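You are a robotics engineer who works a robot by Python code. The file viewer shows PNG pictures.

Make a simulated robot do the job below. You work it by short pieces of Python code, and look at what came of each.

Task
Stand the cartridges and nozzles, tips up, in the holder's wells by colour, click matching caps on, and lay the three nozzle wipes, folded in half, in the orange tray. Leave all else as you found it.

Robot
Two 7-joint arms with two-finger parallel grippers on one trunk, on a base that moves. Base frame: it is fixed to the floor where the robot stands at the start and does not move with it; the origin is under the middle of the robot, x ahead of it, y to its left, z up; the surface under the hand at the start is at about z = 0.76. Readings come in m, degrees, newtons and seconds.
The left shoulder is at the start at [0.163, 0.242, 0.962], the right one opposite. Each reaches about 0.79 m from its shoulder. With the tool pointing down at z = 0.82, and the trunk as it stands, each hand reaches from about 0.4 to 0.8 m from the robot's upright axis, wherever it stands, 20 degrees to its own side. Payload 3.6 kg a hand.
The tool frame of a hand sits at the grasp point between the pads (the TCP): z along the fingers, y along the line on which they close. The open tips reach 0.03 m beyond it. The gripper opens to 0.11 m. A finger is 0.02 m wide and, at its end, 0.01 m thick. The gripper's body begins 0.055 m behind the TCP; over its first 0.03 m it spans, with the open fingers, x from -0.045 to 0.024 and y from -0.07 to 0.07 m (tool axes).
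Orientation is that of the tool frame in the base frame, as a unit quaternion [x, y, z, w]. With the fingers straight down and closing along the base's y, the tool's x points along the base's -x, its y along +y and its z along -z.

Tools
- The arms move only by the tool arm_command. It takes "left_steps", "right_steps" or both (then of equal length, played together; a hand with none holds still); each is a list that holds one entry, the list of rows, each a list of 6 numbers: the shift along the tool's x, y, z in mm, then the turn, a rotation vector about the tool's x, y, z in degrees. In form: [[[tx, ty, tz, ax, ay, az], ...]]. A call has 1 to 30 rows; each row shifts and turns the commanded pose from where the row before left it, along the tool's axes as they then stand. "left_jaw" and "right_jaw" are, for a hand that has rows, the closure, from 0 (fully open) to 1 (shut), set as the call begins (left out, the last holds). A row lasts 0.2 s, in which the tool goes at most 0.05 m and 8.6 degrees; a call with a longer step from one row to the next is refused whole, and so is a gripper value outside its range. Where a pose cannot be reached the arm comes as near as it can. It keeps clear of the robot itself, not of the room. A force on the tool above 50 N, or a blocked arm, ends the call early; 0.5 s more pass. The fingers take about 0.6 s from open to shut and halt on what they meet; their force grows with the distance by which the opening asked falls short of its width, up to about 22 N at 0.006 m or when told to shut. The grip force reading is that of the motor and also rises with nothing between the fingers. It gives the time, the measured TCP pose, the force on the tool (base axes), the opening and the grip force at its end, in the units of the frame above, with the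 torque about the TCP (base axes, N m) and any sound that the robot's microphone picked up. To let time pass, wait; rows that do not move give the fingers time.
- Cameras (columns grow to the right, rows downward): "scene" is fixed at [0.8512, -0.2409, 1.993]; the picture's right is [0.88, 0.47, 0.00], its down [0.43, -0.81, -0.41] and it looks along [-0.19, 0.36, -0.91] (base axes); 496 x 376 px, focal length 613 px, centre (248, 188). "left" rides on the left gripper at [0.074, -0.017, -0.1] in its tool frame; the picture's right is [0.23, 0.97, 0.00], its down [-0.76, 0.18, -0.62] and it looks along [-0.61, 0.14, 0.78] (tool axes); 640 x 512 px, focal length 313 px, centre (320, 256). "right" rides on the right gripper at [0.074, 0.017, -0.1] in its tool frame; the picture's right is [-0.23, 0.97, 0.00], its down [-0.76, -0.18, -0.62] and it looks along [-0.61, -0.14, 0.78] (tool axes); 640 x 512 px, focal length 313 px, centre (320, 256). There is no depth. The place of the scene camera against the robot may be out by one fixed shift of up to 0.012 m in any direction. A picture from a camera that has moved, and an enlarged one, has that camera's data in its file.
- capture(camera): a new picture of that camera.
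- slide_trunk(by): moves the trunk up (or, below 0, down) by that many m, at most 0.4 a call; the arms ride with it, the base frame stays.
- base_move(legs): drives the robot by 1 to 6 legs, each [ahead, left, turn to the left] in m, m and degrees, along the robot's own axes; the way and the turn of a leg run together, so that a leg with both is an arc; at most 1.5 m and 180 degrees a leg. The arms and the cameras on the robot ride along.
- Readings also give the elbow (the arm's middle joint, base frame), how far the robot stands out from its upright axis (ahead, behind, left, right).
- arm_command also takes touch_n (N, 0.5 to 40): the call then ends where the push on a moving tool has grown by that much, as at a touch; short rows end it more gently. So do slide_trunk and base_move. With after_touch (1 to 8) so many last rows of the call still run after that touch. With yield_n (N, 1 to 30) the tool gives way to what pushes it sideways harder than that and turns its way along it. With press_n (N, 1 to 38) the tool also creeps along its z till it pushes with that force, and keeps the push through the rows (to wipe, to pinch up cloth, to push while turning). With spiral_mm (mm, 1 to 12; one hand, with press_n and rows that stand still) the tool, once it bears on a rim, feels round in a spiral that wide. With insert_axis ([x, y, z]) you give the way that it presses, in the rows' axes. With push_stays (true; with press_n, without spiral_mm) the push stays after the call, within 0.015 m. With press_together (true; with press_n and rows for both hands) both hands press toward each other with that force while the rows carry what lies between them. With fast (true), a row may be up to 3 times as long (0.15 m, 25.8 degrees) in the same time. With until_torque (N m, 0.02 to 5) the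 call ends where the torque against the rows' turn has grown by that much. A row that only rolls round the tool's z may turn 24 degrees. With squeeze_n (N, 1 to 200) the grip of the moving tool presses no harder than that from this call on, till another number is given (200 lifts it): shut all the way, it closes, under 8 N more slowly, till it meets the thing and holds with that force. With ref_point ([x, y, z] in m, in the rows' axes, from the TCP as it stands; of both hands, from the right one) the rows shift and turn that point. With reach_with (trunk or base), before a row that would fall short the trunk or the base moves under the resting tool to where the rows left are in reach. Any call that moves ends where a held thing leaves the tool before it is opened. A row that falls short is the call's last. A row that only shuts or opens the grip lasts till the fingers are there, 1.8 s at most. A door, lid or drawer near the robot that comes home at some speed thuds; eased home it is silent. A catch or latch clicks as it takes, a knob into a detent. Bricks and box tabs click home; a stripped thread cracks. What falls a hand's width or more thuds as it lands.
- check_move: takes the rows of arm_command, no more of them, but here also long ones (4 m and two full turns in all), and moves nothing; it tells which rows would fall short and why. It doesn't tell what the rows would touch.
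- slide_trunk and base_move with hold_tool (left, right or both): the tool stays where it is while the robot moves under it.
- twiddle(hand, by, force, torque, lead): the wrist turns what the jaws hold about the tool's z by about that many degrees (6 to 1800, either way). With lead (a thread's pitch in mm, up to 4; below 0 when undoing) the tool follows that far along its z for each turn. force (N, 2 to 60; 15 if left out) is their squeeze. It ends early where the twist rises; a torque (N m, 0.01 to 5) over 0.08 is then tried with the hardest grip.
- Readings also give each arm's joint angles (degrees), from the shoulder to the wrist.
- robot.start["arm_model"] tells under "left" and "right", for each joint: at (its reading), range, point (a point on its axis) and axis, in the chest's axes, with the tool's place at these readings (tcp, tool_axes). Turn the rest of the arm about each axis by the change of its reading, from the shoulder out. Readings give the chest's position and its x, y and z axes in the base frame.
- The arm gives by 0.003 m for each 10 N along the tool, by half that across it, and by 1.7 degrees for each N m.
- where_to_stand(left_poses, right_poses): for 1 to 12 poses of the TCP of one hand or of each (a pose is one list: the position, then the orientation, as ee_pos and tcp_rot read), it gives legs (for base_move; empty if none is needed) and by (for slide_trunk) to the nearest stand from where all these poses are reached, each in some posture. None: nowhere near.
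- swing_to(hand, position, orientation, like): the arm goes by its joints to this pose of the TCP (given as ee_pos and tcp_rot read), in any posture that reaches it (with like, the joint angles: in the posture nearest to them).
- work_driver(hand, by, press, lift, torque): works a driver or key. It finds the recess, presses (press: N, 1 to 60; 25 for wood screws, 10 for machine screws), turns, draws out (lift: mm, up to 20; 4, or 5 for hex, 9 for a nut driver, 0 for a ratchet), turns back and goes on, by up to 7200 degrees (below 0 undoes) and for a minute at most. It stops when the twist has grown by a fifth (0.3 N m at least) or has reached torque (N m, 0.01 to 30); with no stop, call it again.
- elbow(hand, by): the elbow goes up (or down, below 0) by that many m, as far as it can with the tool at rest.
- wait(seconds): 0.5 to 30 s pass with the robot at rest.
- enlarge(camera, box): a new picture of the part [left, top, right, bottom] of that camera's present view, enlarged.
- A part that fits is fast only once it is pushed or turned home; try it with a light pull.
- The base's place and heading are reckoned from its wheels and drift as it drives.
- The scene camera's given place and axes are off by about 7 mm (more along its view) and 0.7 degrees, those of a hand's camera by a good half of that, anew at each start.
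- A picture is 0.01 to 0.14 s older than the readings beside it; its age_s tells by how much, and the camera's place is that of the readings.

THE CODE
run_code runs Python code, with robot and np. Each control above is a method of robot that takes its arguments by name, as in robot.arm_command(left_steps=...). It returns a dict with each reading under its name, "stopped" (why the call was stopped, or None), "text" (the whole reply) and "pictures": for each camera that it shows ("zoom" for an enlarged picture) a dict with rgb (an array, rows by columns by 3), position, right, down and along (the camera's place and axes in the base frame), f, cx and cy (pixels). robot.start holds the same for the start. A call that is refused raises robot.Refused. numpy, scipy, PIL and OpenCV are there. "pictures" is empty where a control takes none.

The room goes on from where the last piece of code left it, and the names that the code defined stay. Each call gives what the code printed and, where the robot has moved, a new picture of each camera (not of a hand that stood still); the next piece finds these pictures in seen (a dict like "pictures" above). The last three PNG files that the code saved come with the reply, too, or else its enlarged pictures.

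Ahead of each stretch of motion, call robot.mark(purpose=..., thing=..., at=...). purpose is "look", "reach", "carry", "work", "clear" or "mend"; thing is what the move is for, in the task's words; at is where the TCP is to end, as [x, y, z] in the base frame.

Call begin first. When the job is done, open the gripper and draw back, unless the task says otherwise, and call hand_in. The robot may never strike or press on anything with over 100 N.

Request:
begin()

```text
The code runs in /workdir/runs/start0.
time_s: 0.0
left_ee_pos: [0.3407, 0.4581, 1.0171]
left_tcp_rot: [-0.002, 1.0, 0.003, -0.002]
left_contact_force: [0.0, 0.0, 0.0]
left_torque: [0.0, 0.0, 0.0]
left_width: 0.11
left_grip_force: 0.1
left_joint angles: [137.3, -10.8, 59.4, 115.1, -0.2, 137.9, 10.7]
left_elbow: [0.4422, 0.208, 1.1003]
right_ee_pos: [0.474, 0.0136, 0.9669]
right_tcp_rot: [0.001, 1.0, -0.001, 0.003]
right_contact_force: [0.0, 0.0, 0.0]
right_torque: [0.0, 0.0, 0.0]
right_width: 0.11
right_grip_force: 0.2
right_joint angles: [143.0, 10.5, -86.6, 95.7, -100.1, 117.4, -131.9]
right_elbow: [0.4341, -0.2699, 1.116]
trunk travel left (down, up): [-0.083, 0.68]
robot x, y, heading: [-0.0009, 0.0021, 0.0]
stands out: [0.53, 0.27, 0.53, 0.32]
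chest position: [0.1452, 0.0002, 0.9697]
chest axes: [[0.9158, 0.0, -0.4017], [0.0, 1.0, -0.0001], [0.4017, 0.0001, 0.9158]]
at 0 s; pictures: scene, right, left
```

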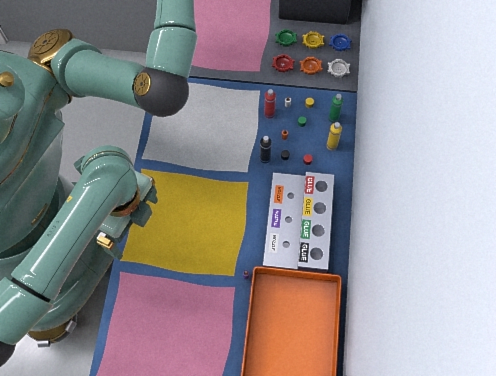

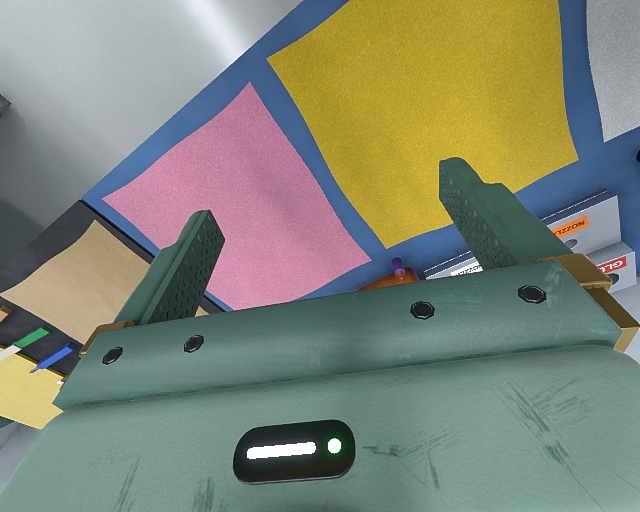

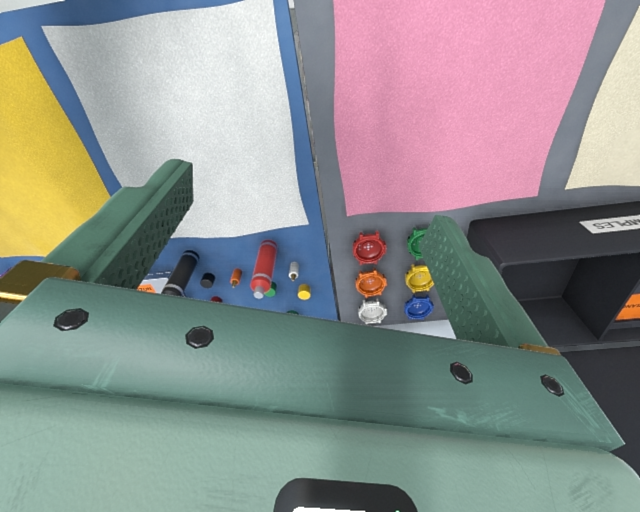

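```python
print(robot.start.keys())
for k,v in robot.start['pictures'].items():
    print(k,{a:b for a,b in v.items() if a!='rgb'})
print(robot.start['arm_model'])
r=robot.enlarge(camera='scene',box=[250,80,360,180])
r=robot.enlarge(camera='scene',box=[235,165,355,295])
r=robot.enlarge(camera='scene',box=[90,60,370,376])
print(r['text'])
```

```text
dict_keys(['stopped', 'text', 'time_s', 'left_ee_pos', 'left_tcp_rot', 'left_contact_force', 'left_torque', 'left_width', 'left_grip_force', 'left_joint angles', 'left_elbow', 'right_ee_pos', 'right_tcp_rot', 'right_contact_force', 'right_torque', 'right_width', 'right_grip_force', 'right_joint angles', 'right_elbow', 'trunk travel left (down, up)', 'robot x, y, heading', 'stands out', 'chest position', 'chest axes', 'pictures', 'arm_model'])
scene {'position': array([ 0.8512, -0.2409,  1.993 ]), 'right': array([0.8829, 0.4696, 0.    ]), 'down': array([ 0.4283, -0.8053, -0.4099]), 'along': array([-0.1925,  0.3619, -0.9121]), 'f': 613.3, 'cx': 248.0, 'cy': 188.0, 'age_s': 0.031}
right {'position': array([0.3997, 0.0308, 1.0678]), 'right': array([2.302e-01, 9.732e-01, 3.000e-04]), 'down': array([ 0.7576, -0.1794,  0.6276]), 'along': array([ 0.6108, -0.1442, -0.7785]), 'f': 312.7, 'cx': 320.0, 'cy': 256.0, 'age_s': 0.05}
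left {'position': array([0.267 , 0.4412, 1.1185]), 'right': array([-0.23  ,  0.9732,  0.0097]), 'down': array([0.7637, 0.1744, 0.6215]), 'along': array([ 0.6031,  0.1504, -0.7833]), 'f': 312.7, 'cx': 320.0, 'cy': 256.0, 'age_s': 0.034}
{'left': {'at': [137.25, -10.83, 59.42, 115.06, -0.16, 137.91, 10.73], 'range': [[-66.0, 170.0], [-23.0, 147.0], [-147.0, 147.0], [2.0, 144.0], [-164.0, 164.0], [-164.0, 164.0], [-172.0, 172.0]], 'point': [[0.0192, 0.1736, 0.0001], [0.0192, 0.2416, 0.0001], [0.0815, 0.224, 0.0676], [0.2193, 0.2076, 0.2388], [0.1856, 0.291, 0.2741], [0.0834, 0.4566, 0.2966], [0.1054, 0.4571, 0.2461]], 'axis': [[0.0, -1.0, -0.0001], [-0.7349, -0.0001, 0.6782], [-0.6661, 0.1879, -0.7218], [-0.6975, -0.4997, 0.5136], [0.5215, -0.8455, -0.1146], [-0.3419, -0.8552, 0.3895], [-0.3984, -0.0078, 0.9172]], 'slides': [False, False, False, False, False, False, False], 'tcp': [0.1591, 0.4581, 0.1223], 'tool_axes': [[-0.9172, -0.0033, -0.3985], [-0.0062, 1.0, 0.0058], [0.3984, 0.0078, -0.9172]]}, 'right': {'at': [142.98, 10.55, -86.59, 95.69, -100.11, 117.4, -131.9], 'range': [[-66.0, 170.0], [-23.0, 147.0], [-147.0, 147.0], [2.0, 144.0], [-164.0, 164.0], [-164.0, 164.0], [-172.0, 172.0]], 'point': [[0.0192, -0.1738, 0.0], [0.0192, -0.2418, 0.0], [0.0745, -0.259, 0.0735], [0.2055, -0.2703, 0.2504], [0.2231, -0.1811, 0.2832], [0.2238, 0.0137, 0.3034], [0.2462, 0.0135, 0.2532]], 'axis': [[0.0, -1.0, -0.0001], [0.7989, 0.0001, -0.6015], [0.5913, -0.1831, 0.7854], [-0.804, -0.0586, 0.5917], [0.0034, 0.9947, 0.1031], [-0.383, 0.5788, -0.7199], [0.4075, -0.0021, -0.9132]], 'slides': [False, False, False, False, False, False, False], 'tcp': [0.3012, 0.0133, 0.1299], 'tool_axes': [[-0.9132, 0.0025, -0.4075], [0.0031, 1.0, -0.0009], [0.4075, -0.0021, -0.9132]]}}
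1.19 times; it has an f, cx and cy of its own
at 0 s; pictures: 002_zoom.png, 003_zoom.png, 004_zoom.png
```

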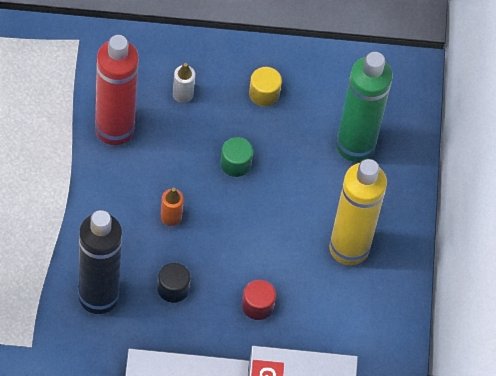

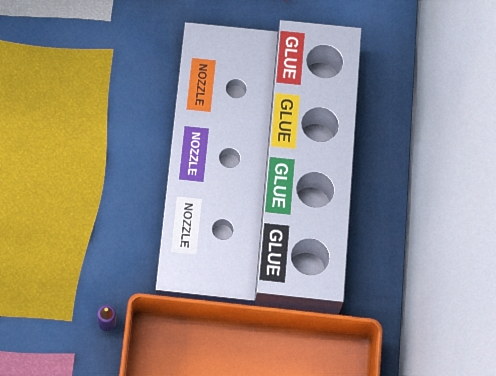

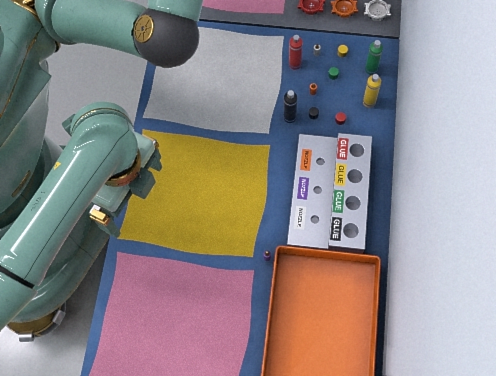

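```python
from PIL import Image
import cv2
from scipy.spatial.transform import Rotation as Rot
np.set_printoptions(precision=4,suppress=True)
def ray(p,u,v):
    d=np.array(p['along'])+np.array(p['right'])*(u-p['cx'])/p['f']+np.array(p['down'])*(v-p['cy'])/p['f']
    return np.array(p['position']),d/np.linalg.norm(d)
def onz(p,u,v,z):
    o,d=ray(p,u,v); return o+d*(z-o[2])/d[2]
def proj(p,X):
    d=np.array(X)-np.array(p['position'])
    z=d@np.array(p['along'])
    return np.array([p['cx']+p['f']*(d@np.array(p['right']))/z,p['cy']+p['f']*(d@np.array(p['down']))/z])
def tri(obs):
    A=np.zeros((3,3));b=np.zeros(3)
    for p,u,v in obs:
        o,d=ray(p,u,v);M=np.eye(3)-np.outer(d,d);A+=M;b+=M@o
    X=np.linalg.solve(A,b)
    return X,[np.round(proj(p,X)-[u,v],1) for p,u,v in obs]
def zoom(cam,box):
    return robot.enlarge(camera=cam,box=box)['pictures']['zoom']
def save(p,name,s=2):
    im=Image.fromarray(np.array(p['rgb']).astype(np.uint8)); im=im.resize((int(im.width*s),int(im.height*s)),Image.BICUBIC); im.save(name)
S0=robot.start['pictures']['scene'];L0=robot.start['pictures']['left'];R0=robot.start['pictures']['right']
Za=zoom('scene',[255,85,345,153]);save(Za,'a.png')
Zb=zoom('scene',[255,120,345,188]);save(Zb,'b.png')
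Zl=zoom('left',[140,220,340,340]);save(Zl,'c.png',1.5)
for z in (Za,Zb,Zl): print(z['rgb'].shape,{a:b for a,b in z.items() if a!='rgb'})
for n,(u,v) in dict(tl=(151,84),tr=(260,90),br=(250,173),bl=(142,161),yl=(142,169),yr=(248,182),ybr=(235,276),ybl=(122,260),pl=(120,274),pr=(236,287)).items():
    print(n,onz(S0,u,v,0.76))
```

```text
(376, 496, 3) {'position': array([ 0.8512, -0.2409,  1.993 ]), 'right': array([0.8829, 0.4696, 0.    ]), 'down': array([ 0.4283, -0.8053, -0.4099]), 'along': array([-0.1925,  0.3619, -0.9121]), 'f': 3380.1, 'cx': -38.6, 'cy': 568.3, 'age_s': 0.031}
(376, 496, 3) {'position': array([ 0.8512, -0.2409,  1.993 ]), 'right': array([0.8829, 0.4696, 0.    ]), 'down': array([ 0.4283, -0.8053, -0.4099]), 'along': array([-0.1925,  0.3619, -0.9121]), 'f': 3380.1, 'cx': -38.6, 'cy': 375.4, 'age_s': 0.031}
(512, 640, 3) {'position': array([0.267 , 0.4412, 1.1185]), 'right': array([-0.23  ,  0.9732,  0.0097]), 'down': array([0.7637, 0.1744, 0.6215]), 'along': array([ 0.6031,  0.1504, -0.7833]), 'f': 1000.6, 'cx': 576.0, 'cy': 179.2, 'age_s': 0.034}
tl [0.2589 0.3798 0.76  ]
tr [0.4963 0.487  0.76  ]
br [0.5777 0.2828 0.76  ]
bl [0.3493 0.1952 0.76  ]
yl [0.3599 0.1782 0.76  ]
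yr [0.5841 0.2612 0.76  ]
ybr [0.661  0.0593 0.76  ]
ybl [ 0.4357 -0.0215  0.76  ]
pl [ 0.4484 -0.0489  0.76  ]
pr [0.6739 0.0398 0.76  ]
at 0 s; pictures: a.png, b.png, c.png
```

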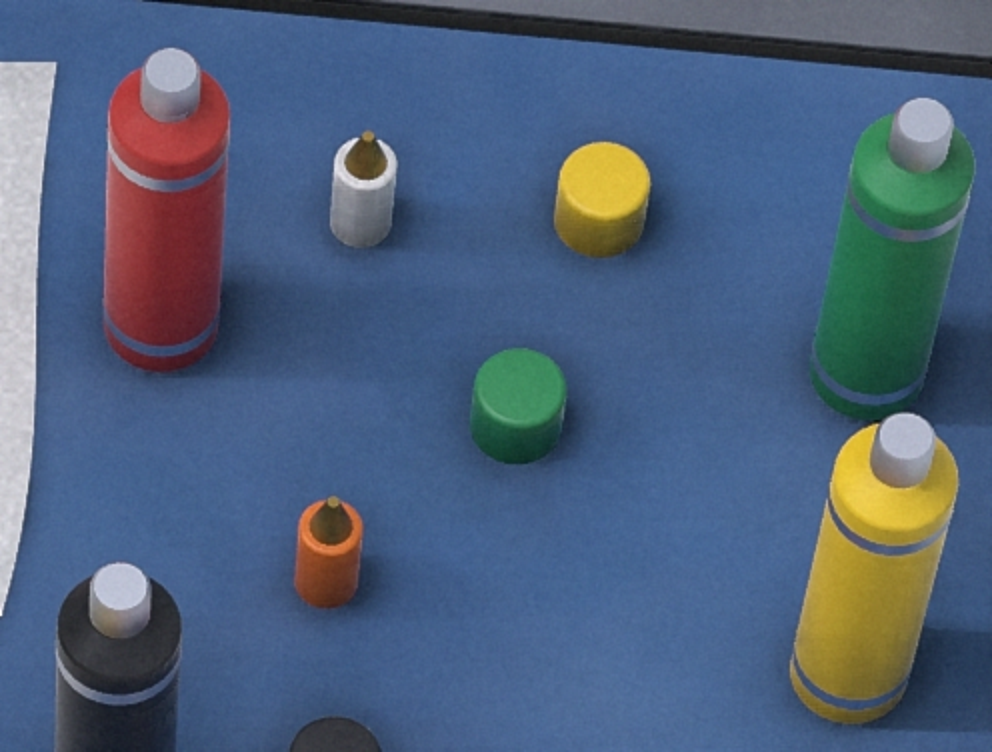

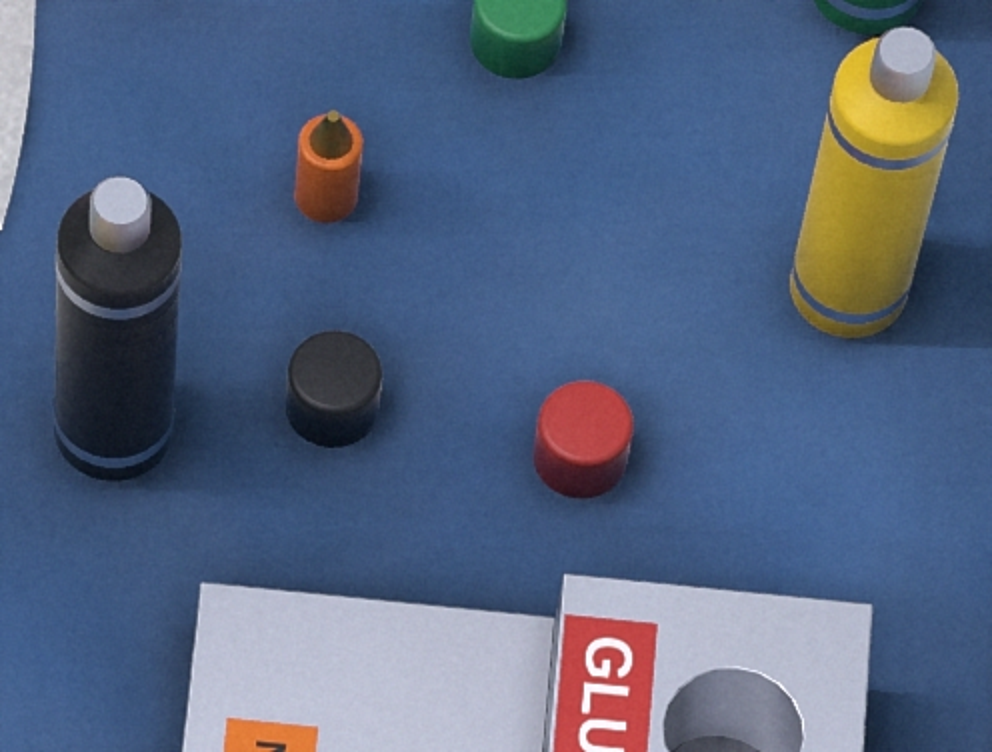

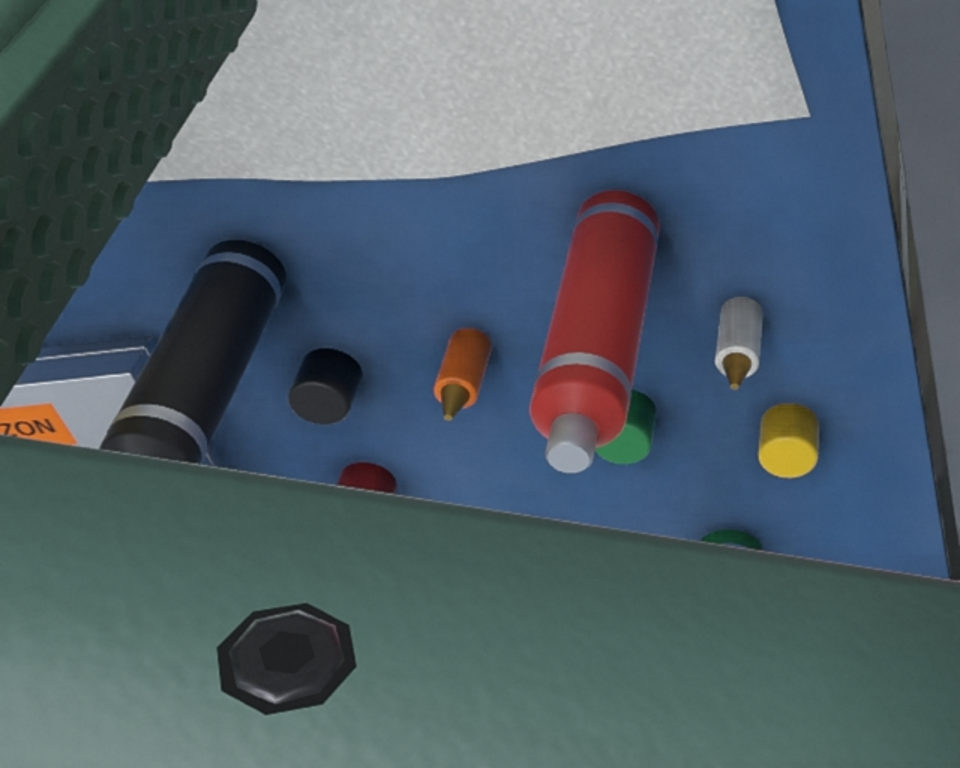

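```python
F={'wn':[(Za,368/2,136/2),(Zl,734/1.5,386/1.5)],'on':[(Za,333/2,501/2),(Zl,448/1.5,417/1.5)],
'redtop':[(Za,171/2,71/2),(Zl,568/1.5,456/1.5)],'ycap':[(Za,604/2,180/2),(Zl,788/1.5,455/1.5)],
'kcap':[(Zb,335/2,371/2),(Zl,320/1.5,402/1.5)],'wcorner':[(Za,56/2,62/2),(Zl,810/1.5,116/1.5)]}
for k,o in F.items(): print(k,tri(o))
Zc=zoom('scene',[255,165,345,233]);save(Zc,'a.png')
Zd=zoom('scene',[235,215,345,298]);save(Zd,'b.png')
Zr=zoom('right',[340,130,640,330]);save(Zr,'c.png',1.5)
```

```text
wn (array([0.5717, 0.4787, 0.7921]), [array([-4.1,  4. ]), array([4. , 3.6])])
on (array([0.6038, 0.3973, 0.7919]), [array([-5.3,  4.1]), array([4.4, 4.1])])
redtop (array([0.5451, 0.4358, 0.8557]), [array([-4.4,  4. ]), array([4.6, 4.3])])
ycap (array([0.6161, 0.5037, 0.7727]), [array([-4.2,  4.6]), array([4. , 3.5])])
kcap (array([0.6265, 0.3548, 0.772 ]), [array([-5.8,  3.9]), array([4.5, 4.1])])
wcorner (array([0.4958, 0.4848, 0.7578]), [array([-4.1,  3.4]), array([3.8, 3.7])])
at 0 s; pictures: a.png, b.png, c.png
```

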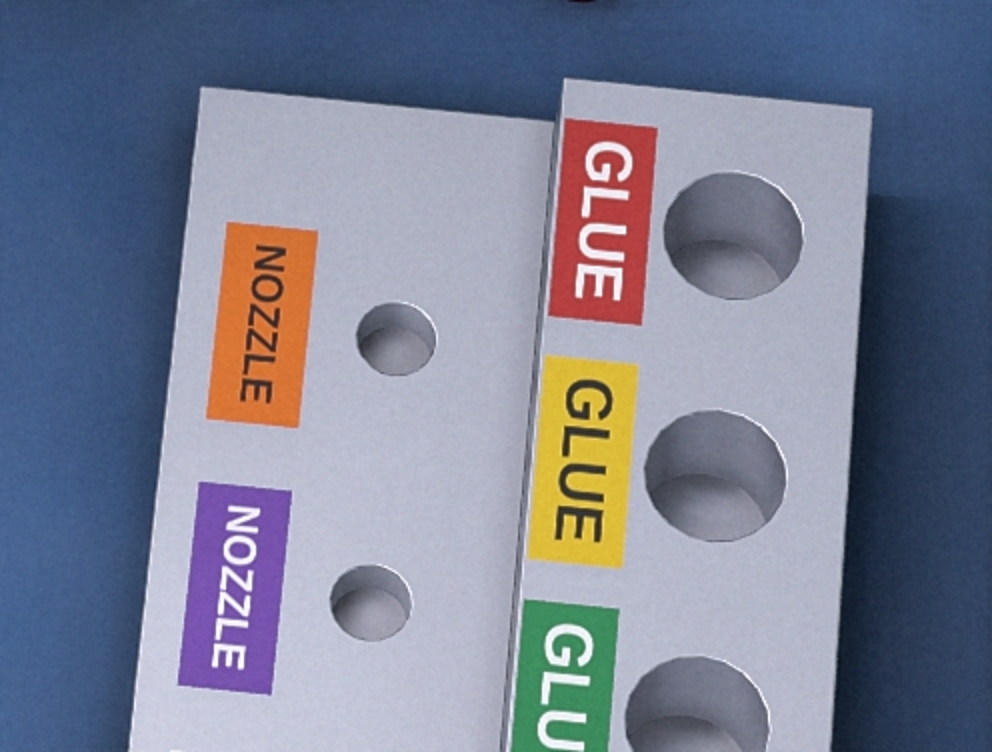

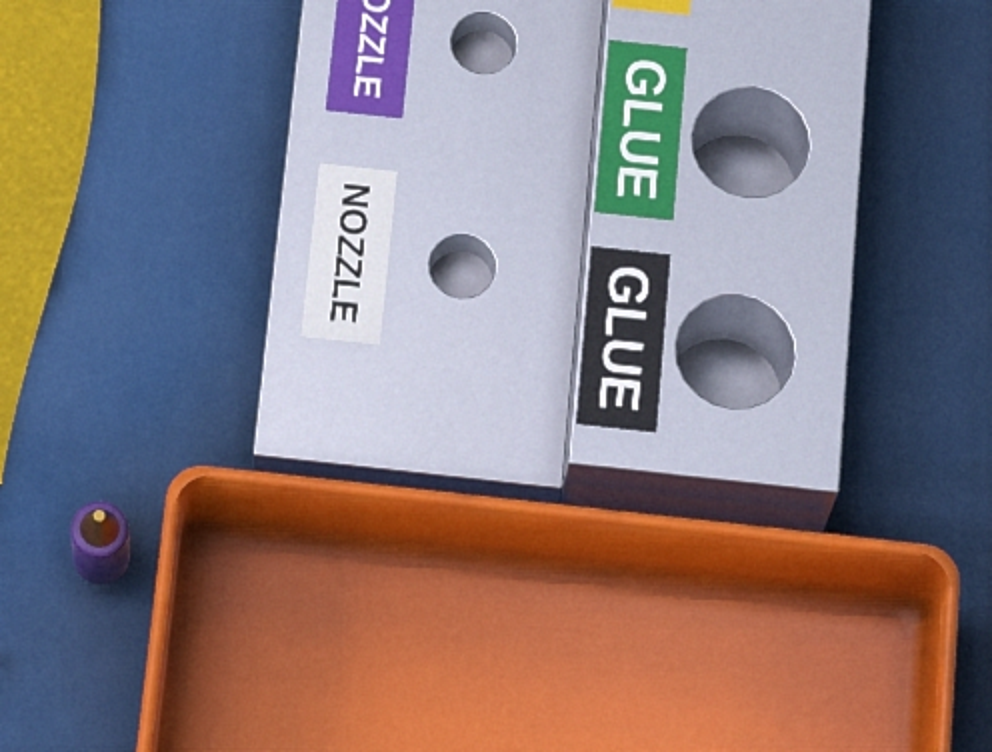

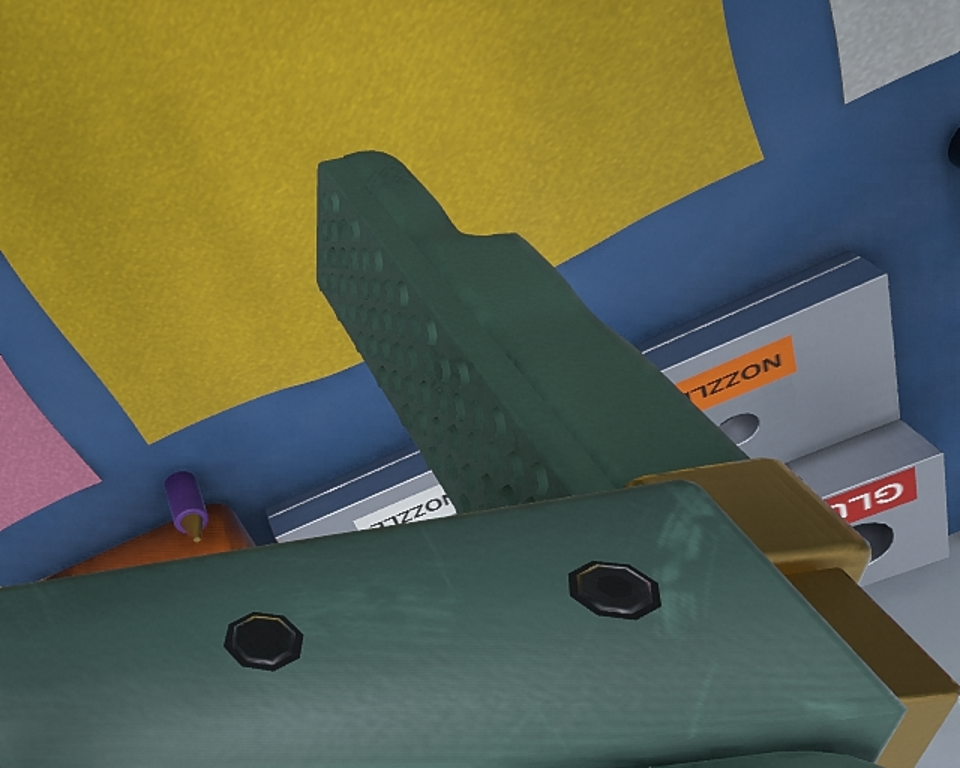

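```python
F={'low+':[(Zc,201/2,87/2),(Zr,886/1.5,274/1.5)],'highnear':[(Zc,564/2,78/2),(Zr,943/1.5,453/1.5)],
'highfar':[(Zc,872/2,108/2),(Zr,947/1.5,558/1.5)],'pn':[(Zd,99/2,516/2),(Zr,196/1.5,539/1.5)],
'owell':[(Zc,397/2,338/2),(Zr,738/1.5,429/1.5)],'ycorner':[(S0,248,182),(Zr,763/1.5,158/1.5)],'ycorner2':[(S0,235,276),(Zr,149/1.5,444/1.5)]}
for k,o in F.items(): print(k,tri(o))
print('holder bottom',onz(Zr,858/1.5,256/1.5,0.76))
for n,(p,u,v,z) in dict(red=(Zc,734,235,.80),yel=(Zc,716,475,.80),grn=(Zd,751,141,.80),blk=(Zd,736,351,.80),o=(Zc,397,338,.78),p=(Zc,371,602,.78),w=(Zd,463,265,.78)).items():
    print(n,onz(p,u/2,v/2,z))
print('well dia',np.linalg.norm(onz(Zc,664/2,235/2,.8)-onz(Zc,804/2,235/2,.8)),np.linalg.norm(onz(Zc,357/2,338/2,.78)-onz(Zc,437/2,338/2,.78)))
print('cart dia',np.linalg.norm(onz(Za,108/2,120/2,.84)-onz(Za,230/2,120/2,.84)),'neck',np.linalg.norm(onz(Za,142/2,71/2,.856)-onz(Za,200/2,71/2,.856)))
print('noz dia',np.linalg.norm(onz(Za,333/2,165/2,.782)-onz(Za,397/2,165/2,.782)),'cap',np.linalg.norm(onz(Za,557/2,185/2,.775)-onz(Za,650/2,185/2,.775)))
Ze=zoom('scene',[80,240,360,376]);save(Ze,'a.png')
Zf=zoom('scene',[120,0,370,190]);save(Zf,'b.png')
Zg=zoom('right',[0,0,440,380]);save(Zg,'c.png',1.5)
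```

```text
low+ (array([0.6256, 0.3018, 0.7702]), [array([-0.1,  3.1]), array([ 3.5, -0.8])])
highnear (array([0.692 , 0.3273, 0.7912]), [array([-0.1,  4.3]), array([ 4.6, -0.6])])
highfar (array([0.7488, 0.3486, 0.7921]), [array([-0.3,  6.3]), array([ 6.3, -0.4])])
pn (array([0.6804, 0.0695, 0.7844]), [array([-2.1,  3.1]), array([3. , 0.2])])
owell (array([0.6845, 0.2712, 0.7697]), [array([-0.5,  3.2]), array([ 3.1, -0.4])])
ycorner (array([0.583 , 0.2631, 0.7533]), [array([-0. ,  0.3]), array([ 2.1, -0.5])])
ycorner2 (array([0.659 , 0.0599, 0.7485]), [array([-0.6,  0.8]), array([3.6, 0.3])])
holder bottom [0.6238 0.2979 0.76  ]
red [0.7362 0.31   0.8   ]
yel [0.7546 0.2628 0.8   ]
grn [0.773  0.2157 0.8   ]
blk [0.7915 0.1686 0.8   ]
o [0.6855 0.2682 0.78  ]
p [0.7057 0.2162 0.78  ]
w [0.726  0.1646 0.78  ]
well dia 0.02712354435408945 0.015651691831657988
cart dia 0.024467188395773134 neck 0.011510740183610776
noz dia 0.01343779219371904 cap 0.019611788019342602
at 0 s; pictures: a.png, b.png, c.png
```

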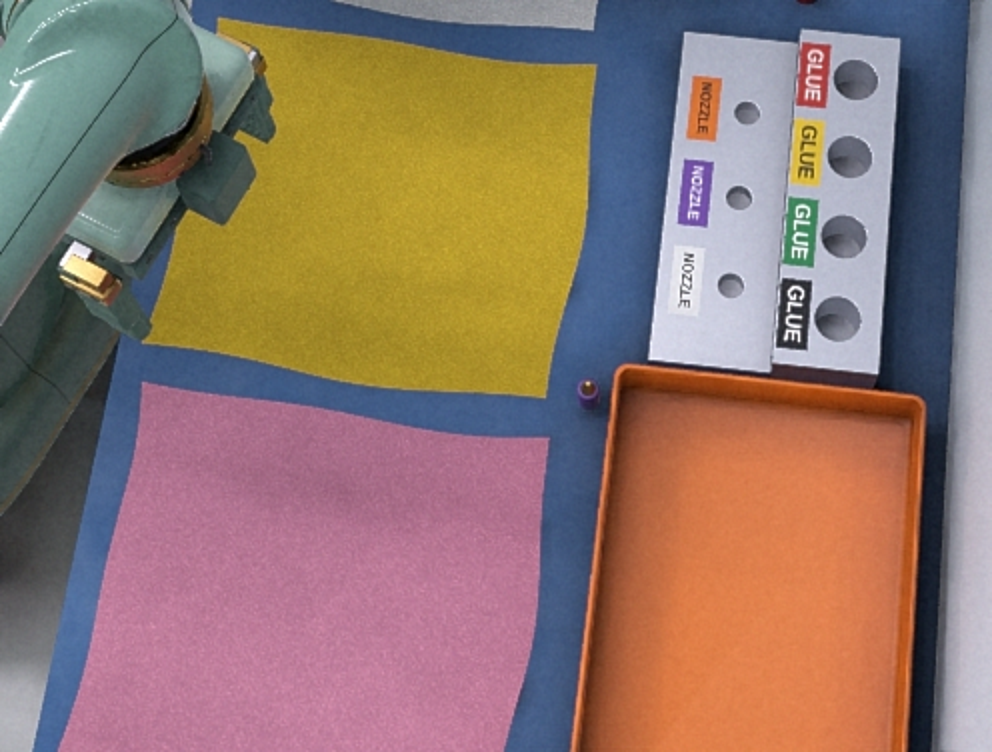

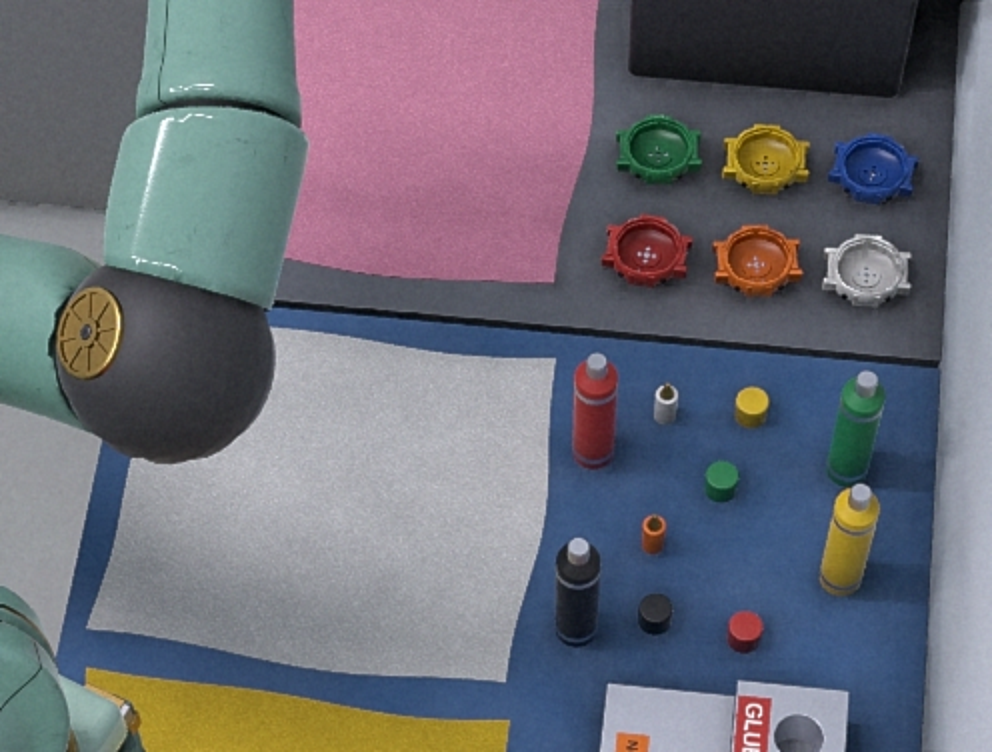

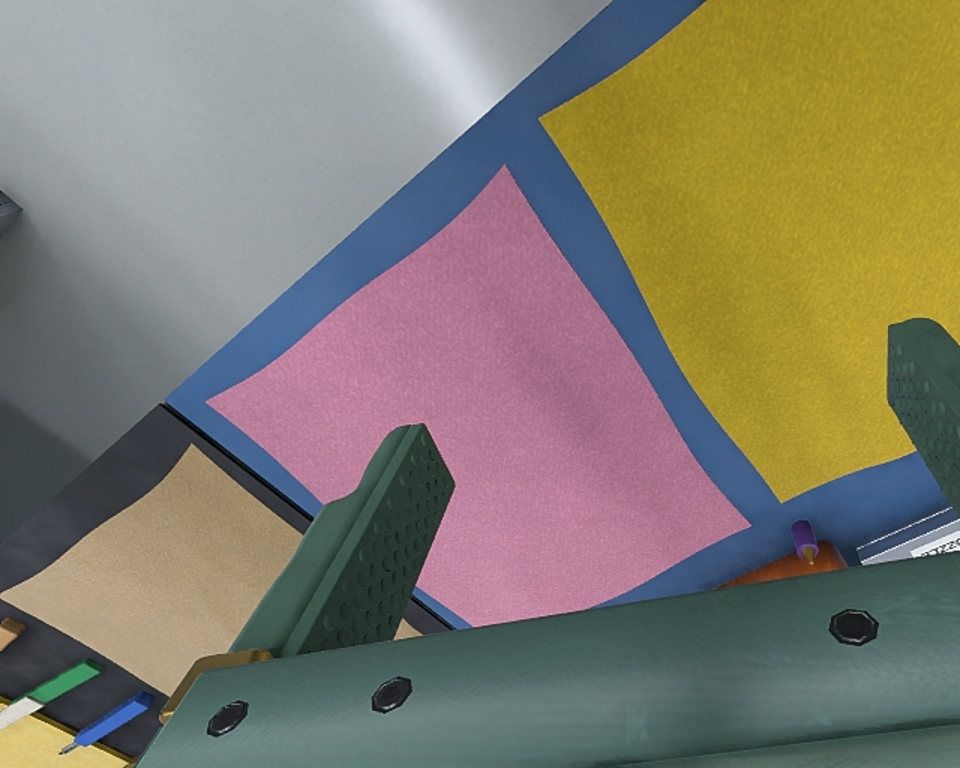

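```python
TH=np.radians(21.36)
U=np.array([np.cos(TH),np.sin(TH),0]);V=np.array([-np.sin(TH),np.cos(TH),0]);Z=np.array([0,0,1.])
def T(X): X=np.array(X);return np.array([X@U,X@V,X[2]])
def B(u,v,z): return u*U+v*V+z*Z
zt=0.755
print('wall',T(onz(Zf,938/2,362/2,zt)),T(onz(Ze,935/2,750/2,zt)),T(onz(Ze,968/2,5/2,zt)))
print('front',T(onz(Zf,100/2,445/2,zt)),T(onz(Ze,35/2,750/2,zt)),T(onz(R0,600/1.5*440/640,0,zt)))
print('tray',[T(onz(Ze,u/2,v/2,0.785)) for u,v in [(615,365),(927,397),(572,750),(912,750)]])
P0={}
for n,(p,u,v,z) in dict(cR=(Za,171,71,.853),cK=(Zb,120,201,.853),cG=(Za,923,122,.853),cY=(Za,906,437,.853),nW=(Za,368,136,.789),nO=(Za,333,501,.789),nP=(Zd,99,516,.787),
   kY=(Za,604,180,.771),kG=(Za,520,387,.771),kK=(Zb,335,371,.771),kR=(Zb,586,422,.771),
   wR=(Zc,734,235,.793),wY=(Zc,716,475,.793),wG=(Zd,751,141,.793),wK=(Zd,736,351,.793),wO=(Zc,397,338,.772),wP=(Zc,371,602,.772),wW=(Zd,463,265,.772)).items():
    P0[n]=onz(p,u/2,v/2,z);print(n,P0[n],T(P0[n]))
for n,(p,u,v) in dict(w1=(Zf,556,358),w2=(Zf,505,681),w3=(Zf,88,628),y1=(Ze,597,65),y2=(Ze,546,397),y3=(Ze,143,343),y4=(Ze,219,18),p1=(Ze,550,437),p2=(Ze,142,382)).items():
    print(n,T(onz(p,u/2,v/2,zt)))
for n,(u,v) in dict(p2=(506,164),p3=(206,402),p1=(751,525),y3=(539,119),y2=(781,502),edge=(165,402),edge2=(610,0)).items():
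    print('R',n,T(onz(Zg,u/1.5,v/1.5,0.75)))
def Rtool(yaw=0,tilt=0,roll=0):
    # yaw about z from table heading; tilt>0: fingers point ahead
    R=np.array([[-1,0,0],[0,1,0],[0,0,-1.]]).T
    return Rot.from_euler('z',np.degrees(TH)+yaw,degrees=True)*Rot.from_euler('y',-tilt,degrees=True)*Rot.from_euler('x',roll,degrees=True)*Rot.from_matrix(R)
print(Rtool(0,20).as_matrix())
def pose(X,R): return [float(x) for x in X]+[float(x) for x in R.as_quat()]
for tilt in (0,10,20,25):
    ps=[pose([*P0[k][:2],z],Rtool(0,tilt)) for k,z in [('cG',.84),('cG',.93),('cY',.93),('wK',.84),('wK',.93),('wR',.93),('wG',.93),('nP',.79),('wW',.8),('kY',.785)]]
    print(tilt,robot.where_to_stand(left_poses=ps)['text'])
```

```text
wall [0.8685 0.2985 0.755 ] [ 0.8722 -0.3573  0.755 ] [0.8693 0.1017 0.755 ]
front [0.3783 0.183  0.755 ] [ 0.3812 -0.4145  0.755 ] [ 0.3618 -0.1441  0.755 ]
tray [array([ 0.6739, -0.1689,  0.785 ]), array([ 0.8535, -0.1671,  0.785 ]), array([ 0.6749, -0.3841,  0.785 ]), array([ 0.8559, -0.363 ,  0.785 ])]
cR [0.545  0.4399 0.853 ] [0.6678 0.2111 0.853 ]
cK [0.5897 0.3313 0.853 ] [0.6699 0.0938 0.853 ]
cG [0.6821 0.4992 0.853 ] [0.8171 0.2165 0.853 ]
cY [0.7091 0.4323 0.853 ] [0.8178 0.1443 0.853 ]
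nW [0.5716 0.4831 0.789 ] [0.7083 0.2418 0.789 ]
nO [0.6042 0.4015 0.789 ] [0.709  0.1539 0.789 ]
nP [0.6809 0.0705 0.787 ] [ 0.6598 -0.1823  0.787 ]
kY [0.6164 0.5076 0.771 ] [0.7589 0.2483 0.771 ]
kG [0.6228 0.4538 0.771 ] [0.7453 0.1958 0.771 ]
kK [0.6275 0.3581 0.771 ] [0.7148 0.1049 0.771 ]
kR [0.6776 0.3715 0.771 ] [0.7664 0.0992 0.771 ]
wR [0.7355 0.3132 0.793 ] [0.7991 0.0238 0.793 ]
wY [0.754  0.2658 0.793 ] [ 0.799  -0.0271  0.793 ]
wG [0.7725 0.2184 0.793 ] [ 0.799  -0.0779  0.793 ]
wK [0.7912 0.171  0.793 ] [ 0.7991 -0.1289  0.793 ]
wO [0.6844 0.2716 0.772 ] [0.7363 0.0036 0.772 ]
wP [0.7047 0.2193 0.772 ] [ 0.7361 -0.0525  0.772 ]
wW [0.7251 0.1673 0.772 ] [ 0.7362 -0.1083  0.772 ]
w1 [0.6399 0.2747 0.755 ]
w2 [0.6345 0.0569 0.755 ]
w3 [0.3939 0.0627 0.755 ]
y1 [0.64   0.0327 0.755 ]
y2 [ 0.635  -0.1839  0.755 ]
y3 [ 0.3935 -0.1788  0.755 ]
y4 [0.3983 0.0376 0.755 ]
p1 [ 0.6404 -0.2074  0.755 ]
p2 [ 0.3977 -0.2024  0.755 ]
R p2 [ 0.3924 -0.1991  0.75  ]
R p3 [ 0.3844 -0.4192  0.75  ]
R p1 [ 0.6382 -0.2103  0.75  ]
R y3 [ 0.3877 -0.1759  0.75  ]
R y2 [ 0.6323 -0.1855  0.75  ]
R edge [ 0.3713 -0.4381  0.75  ]
R edge2 [ 0.3734 -0.1272  0.75  ]
[[-0.8751 -0.3642  0.3185]
 [-0.3423  0.9313  0.1246]
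 [-0.342  -0.     -0.9397]]
0 legs: [[0.225, 0.0, 0.0]]
by: 0.1
10 legs: [[0.15, -0.075, 0.0]]
by: 0.0
20 legs: [[0.075, 0.0, 0.0], [0.0, 0.0, -15.0]]
by: 0.0
25 legs: [[0.075, 0.0, 0.0], [0.0, 0.0, -15.0]]
by: 0.0
at 0 s; pictures: scene
```

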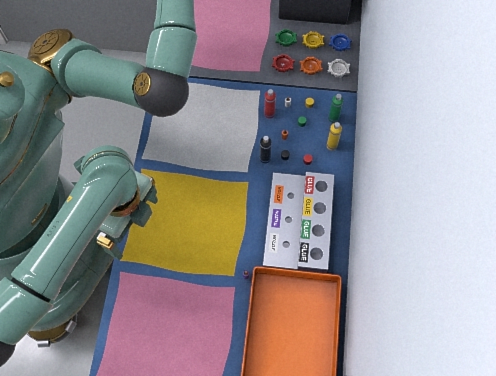

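```python
from scipy.optimize import least_squares
AM=robot.start['arm_model']
def fk(hand,q):
    m=AM[hand];R=np.eye(3);t=np.zeros(3);pts=[]
    for i in range(7):
        p=np.array(m['point'][i]);a=np.array(m['axis'][i]);a=a/np.linalg.norm(a)
        pts.append(R@p+t)
        Ri=Rot.from_rotvec(a*np.radians(q[i]-m['at'][i])).as_matrix()
        t=R@(p-Ri@p)+t;R=R@Ri
    return R@np.array(m['tcp'])+t,R@np.array(m['tool_axes']).T,pts
CP=np.array(robot.start['chest position']);CA=np.array(robot.start['chest axes']).T
p,R,pts=fk('left',AM['left']['at']);print(CP+CA@p,CA@R,[CP+CA@x for x in pts])
def ik(hand,X,R,cp,ca,q0):
    Xc=ca.T@(np.array(X)-cp);Rc=ca.T@R.as_matrix();rg=np.array(AM[hand]['range']);q0=np.clip(q0,rg[:,0]+3.1,rg[:,1]-3.1)
    def f(q):
        p,Rr,_=fk(hand,q)
        return np.r_[(p-Xc)*1000,Rot.from_matrix(Rr@Rc.T).as_rotvec()*300,(q-q0)*0.01]
    s=least_squares(f,q0,bounds=(rg[:,0]+3,rg[:,1]-3));return s.x,np.linalg.norm(s.fun[:6])
def chest_for(x,y,h):
    Rb=Rot.from_euler('z',h,degrees=True).as_matrix();return np.array([x,y,0])+Rb@CP,Rb@CA
tg=[('cR',.86),('cK',.86),('cG',.85),('cG',.96),('cY',.96),('wK',.85),('wK',.95),('wR',.95),('nP',.79),('wW',.8),('kY',.785)]
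for base in [(0.0,0,0),(0.08,0,0),(0.12,-0.04,0),(0.14,-0.06,10),(0.15,-0.10,21)]:
  for tilt in (12,20):
    cp,ca=chest_for(*base);q=np.array(AM['left']['at']);out=[]
    for k,z in tg:
        q,e=ik('left',[*P0[k][:2],z],Rtool(0,tilt),cp,ca,q);out.append((k,round(e),round(q[3])))
    print(base,T([base[0],base[1],0]),tilt,out)
for d in (0.85,0.9,0.95,1.0,1.05):
    print(d,robot.where_to_stand(left_poses=[pose(B(d,0.1,0.85),Rtool())],right_poses=[pose(B(d,-0.3,0.85),Rtool())])['text'].split('at 0')[0])
```

```text
[0.34   0.4583 1.0177] [[-1.     -0.0033 -0.0036]
 [-0.0033  1.      0.0077]
 [ 0.0035  0.0077 -1.    ]] [array([0.1628, 0.1738, 0.9621]), array([0.1628, 0.2418, 0.9621]), array([0.247 , 0.2242, 0.9988]), array([0.442 , 0.2078, 1.1003]), array([0.4253, 0.2912, 1.1461]), array([0.3407, 0.4568, 1.2078]), array([0.3406, 0.4573, 1.1527])]
(0.0, 0, 0) [0. 0. 0.] 12 [('cR', 0, 108), ('cK', 47, 98), ('cG', 0, 62), ('cG', 0, 49), ('cY', 0, 49), ('wK', 0, 16), ('wK', 17, 11), ('wR', 0, 51), ('nP', 11, 71), ('wW', 0, 67), ('kY', 0, 83)]
(0.0, 0, 0) [0. 0. 0.] 20 [('cR', 0, 115), ('cK', 38, 108), ('cG', 0, 72), ('cG', 0, 62), ('cY', 0, 63), ('wK', 0, 43), ('wK', 0, 24), ('wR', 0, 64), ('nP', 0, 80), ('wW', 0, 75), ('kY', 0, 91)]
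(0.08, 0, 0) [ 0.0745 -0.0291  0.    ] 12 [('cR', 0, 124), ('cK', 85, 113), ('cG', 0, 87), ('cG', 0, 77), ('cY', 0, 79), ('wK', 11, 67), ('wK', 26, 47), ('wR', 22, 76), ('nP', 66, 93), ('wW', 44, 89), ('kY', 0, 103)]
(0.08, 0, 0) [ 0.0745 -0.0291  0.    ] 20 [('cR', 0, 130), ('cK', 84, 122), ('cG', 0, 95), ('cG', 0, 86), ('cY', 0, 88), ('wK', 0, 79), ('wK', 24, 63), ('wR', 20, 86), ('nP', 44, 101), ('wW', 21, 98), ('kY', 0, 109)]
(0.12, -0.04, 0) [ 0.0972 -0.081   0.    ] 12 [('cR', 0, 125), ('cK', 50, 125), ('cG', 0, 90), ('cG', 0, 81), ('cY', 0, 85), ('wK', 39, 78), ('wK', 58, 55), ('wR', 20, 87), ('nP', 85, 111), ('wW', 63, 102), ('kY', 0, 104)]
(0.12, -0.04, 0) [ 0.0972 -0.081   0.    ] 20 [('cR', 0, 131), ('cK', 54, 130), ('cG', 0, 97), ('cG', 0, 89), ('cY', 0, 93), ('wK', 22, 90), ('wK', 53, 74), ('wR', 20, 95), ('nP', 59, 116), ('wW', 38, 110), ('kY', 0, 110)]
(0.14, -0.06, 10) [ 0.1085 -0.1069  0.    ] 12 [('cR', 0, 122), ('cK', 108, 111), ('cG', 0, 85), ('cG', 0, 75), ('cY', 0, 79), ('wK', 39, 69), ('wK', 55, 38), ('wR', 55, 68), ('nP', 82, 103), ('wW', 63, 95), ('kY', 0, 100)]
(0.14, -0.06, 10) [ 0.1085 -0.1069  0.    ] 20 [('cR', 2, 127), ('cK', 102, 127), ('cG', 0, 93), ('cG', 0, 84), ('cY', 0, 88), ('wK', 23, 83), ('wK', 55, 62), ('wR', 53, 82), ('nP', 58, 110), ('wW', 38, 104), ('kY', 0, 106)]
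(0.15, -0.1, 21) [ 0.1033 -0.1478  0.    ] 12 [('cR', 38, 104), ('cK', 115, 108), ('cG', 0, 68), ('cG', 0, 57), ('cY', 0, 62), ('wK', 0, 62), ('wK', 0, 51), ('wR', 22, 65), ('nP', 36, 91), ('wW', 0, 87), ('kY', 0, 86)]
(0.15, -0.1, 21) [ 0.1033 -0.1478  0.    ] 20 [('cR', 40, 110), ('cK', 93, 119), ('cG', 0, 78), ('cG', 0, 68), ('cY', 0, 72), ('wK', 0, 72), ('wK', 0, 63), ('wR', 2, 79), ('nP', 30, 98), ('wW', 0, 94), ('kY', 0, 94)]
0.85 legs: [[0.3, 0.0, 0.0], [0.0, 0.0, 15.0]]
by: 0.2
0.9 legs: None
by: None
0.95 legs: None
by: None
1.0 legs: None
by: None
1.05 legs: None
by: None
at 0 s; pictures: scene
```

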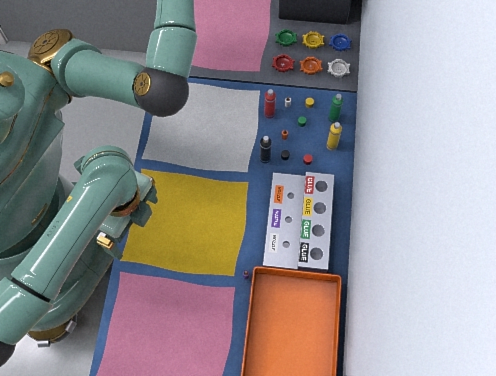

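```python
rng=np.random.default_rng(0)
def ikm(hand,X,R,cp,ca,q0,w=0.6):
    Xc=ca.T@(np.array(X)-cp);Rc=ca.T@R.as_matrix();rg=np.array(AM[hand]['range']);q0=np.clip(q0,rg[:,0]+3.1,rg[:,1]-3.1)
    def f(q):
        p,Rr,_=fk(hand,q)
        mg=np.minimum(q-rg[:,0],rg[:,1]-q)
        return np.r_[(p-Xc)*1000,Rot.from_matrix(Rr@Rc.T).as_rotvec()*300,(q-q0)*0.002,np.maximum(0,30-mg)*0.03]
    s=least_squares(f,q0,bounds=(rg[:,0]+1,rg[:,1]-1),max_nfev=60);return s.x,np.linalg.norm(s.fun[:6])
cp,ca=chest_for(0.12,-0.04,0)
for k,z in [('cK',.86),('wK',.85)]:
    rg=np.array(AM['left']['range'])
    for i in range(10):
        q,e=ikm('left',[*P0[k][:2],z],Rtool(0,15),cp,ca,rng.uniform(rg[:,0],rg[:,1]))
        if e<2: print(k,np.round(q),np.round(cp+ca@fk('left',q)[2][3],2))
def cur(r,hand): return np.array(r[hand+'_ee_pos']),Rot.from_quat(r[hand+'_tcp_rot'])
def rows_between(X0,R0_,X1,R1,n):
    rows=[];rv=(R0_.inv()*R1).as_rotvec()/n
    for i in range(n):
        Ri=R0_*Rot.from_rotvec(rv*i)
        rows.append([float(x) for x in np.r_[Ri.inv().apply((np.array(X1)-X0)/n)*1000,np.degrees(rv)]])
    return rows
X,R=cur(robot.start,'left')
for tilt in (20,):
    way=[([*P0['cK'][:2],.95],),([*P0['cK'][:2],.86],),([*P0['cK'][:2],.95],),([*P0['wK'][:2],.93],),([*P0['wK'][:2],.86],)]
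    rows=[];Xp,Rp=X,R
    for (w,) in way:
        rows+=rows_between(Xp,Rp,w,Rtool(0,tilt),1);Xp,Rp=np.array(w),Rtool(0,tilt)
    print(robot.check_move(left_steps=[rows])['text'])
```

```text
cK [ 140.   84. -100.  133.  128. -117.  108.] [0.34 0.51 0.98]
cK [  11.  103.   25.  133. -119.  102. -143.] [0.33 0.5  1.03]
cK [  18.  108.   15.  133. -113.   94. -140.] [0.32 0.5  1.06]
cK [  23.  118.    5.  133. -103.   80. -136.] [0.31 0.48 1.11]
cK [  24.  125.    1.  133.  -97.   71. -135.] [0.31 0.46 1.14]
wK [-44. 146.  69.  89. 123. -94. 102.] [0.54 0.35 1.06]
wK [ 105.   33.  -64.   89.  117. -135.  119.] [0.56 0.35 0.93]
wK [ 107.   34.  -67.   89.  117. -132.  118.] [0.56 0.35 0.94]
wK [ 140.   33. -117.   89.  125.  -89.   99.] [0.54 0.35 1.07]
left hand would fall short: row 1, 2, 3, 4, 5 (row 1: the arm would meet the other arm; short by 0.151 m and 16.0 degrees; another posture of the arm reaches the last pose; with reach_with the robot looks for a place from which the rows are in reach)
at 0 s; pictures: scene
```

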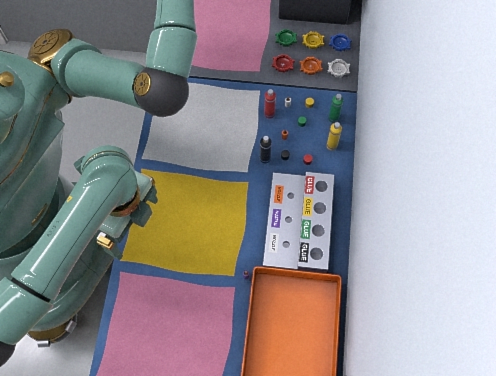

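```python
def show(r,keys=None):
    print('t',r['time_s'],'stopped',r['stopped'])
    for h in ('left','right'):
        if h+'_ee_pos' in r:
            print(h,'T',T(r[h+'_ee_pos']),'w',r[h+'_width'],'g',r[h+'_grip_force'],'F',r[h+'_contact_force'],'q',r[h+'_joint angles'])
    ex=[l for l in r['text'].split('\n') if not any(l.startswith(k) for k in ('left_','right_','time_s','trunk travel','robot x','stands out','chest'))]
    print(ex)
ST=dict(robot.start)
def upd(r):
    for k,v in r.items():
        if k!='pictures': ST[k]=v
    return r
robot.mark(purpose='reach',thing='purple nozzle',at=[float(x) for x in B(0.584,-0.116,0.967)])
r=upd(robot.base_move(legs=[[0.133,-0.108,21.4]]))
print(r['text'])
print(T([*r['robot x, y, heading'][:2],0]))
```

```text
time_s: 2.9
left_ee_pos: [0.2926, 0.4722, 1.0171]
left_tcp_rot: [-0.192, 0.981, 0.003, -0.003]
left_contact_force: [-0.1, 0.2, -0.4]
left_torque: [-0.02, -0.02, -0.01]
left_width: 0.11
left_grip_force: 0.2
left_joint angles: [137.2, -10.8, 59.4, 115.0, -0.2, 137.9, 10.8]
left_elbow: [0.4809, 0.2781, 1.1]
right_ee_pos: [0.5828, 0.1096, 0.9673]
right_tcp_rot: [-0.19, 0.982, -0.001, 0.003]
right_contact_force: [0.1, 0.3, 0.3]
right_torque: [-0.04, 0.01, -0.01]
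right_width: 0.11
right_grip_force: 0.0
right_joint angles: [143.0, 10.5, -86.6, 95.6, -100.1, 117.4, -132.0]
right_elbow: [0.6518, -0.1688, 1.117]
trunk travel left (down, up): [-0.083, 0.68]
robot x, y, heading: [0.1497, -0.0801, 22.0]
stands out: [0.53, 0.29, 0.53, 0.32]
chest position: [0.2827, -0.026, 0.9697]
chest axes: [[0.8492, 0.3432, -0.4014], [-0.3749, 0.9271, -0.0005], [0.3719, 0.1509, 0.9159]]
[ 0.1102 -0.1291  0.    ]
at 3 s; pictures: scene, right, left
```

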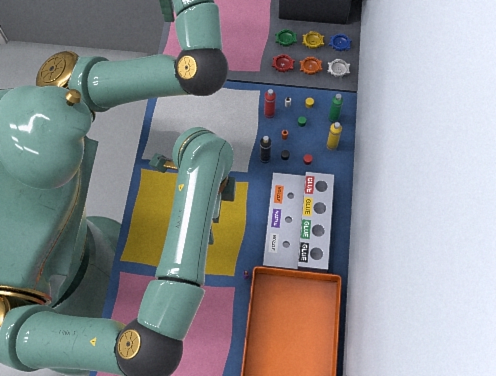

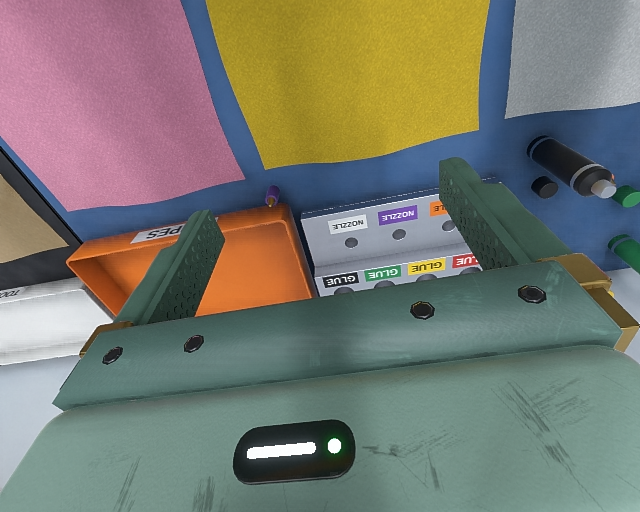

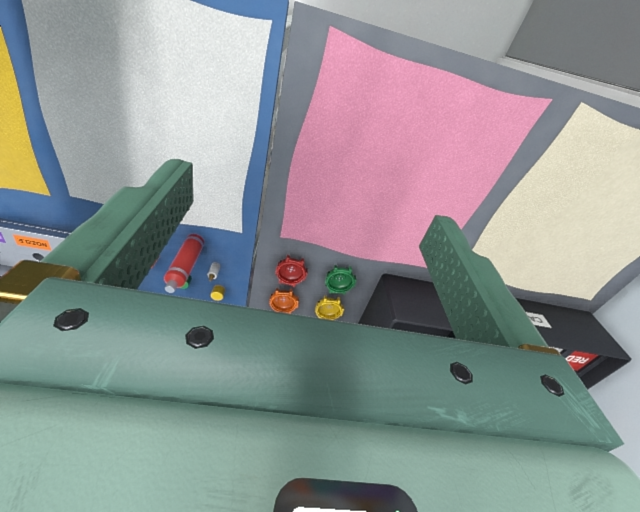

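```python
S1,L1,R1=seen['scene'],seen['left'],seen['right'];ST1=dict(ST)
Z1=zoom('right',[250,160,490,310]);save(Z1,'a.png',1.5)
Z2=zoom('right',[150,190,270,286]);save(Z2,'b.png',1.5)
Z3=zoom('right',[410,140,530,236]);save(Z3,'c.png',1.5)
def tool2base(st,h,x): return np.array(st[h+'_ee_pos'])+Rot.from_quat(st[h+'_tcp_rot']).apply(x)
for x in ([.01,-.055,.03],[-.01,-.055,.03]): print(proj(Z2,tool2base(ST,'right',x))*1.5)
for x in ([.01,.055,.03],[-.01,.055,.03]): print(proj(Z3,tool2base(ST,'right',x))*1.5)
print(Z1['rgb'].shape)
```

```text
[436.103  189.1562]
[574.3082 446.9738]
[219.7157 187.8479]
[219.7938 505.4942]
(512, 640, 3)
at 3 s; pictures: a.png, b.png, c.png
```

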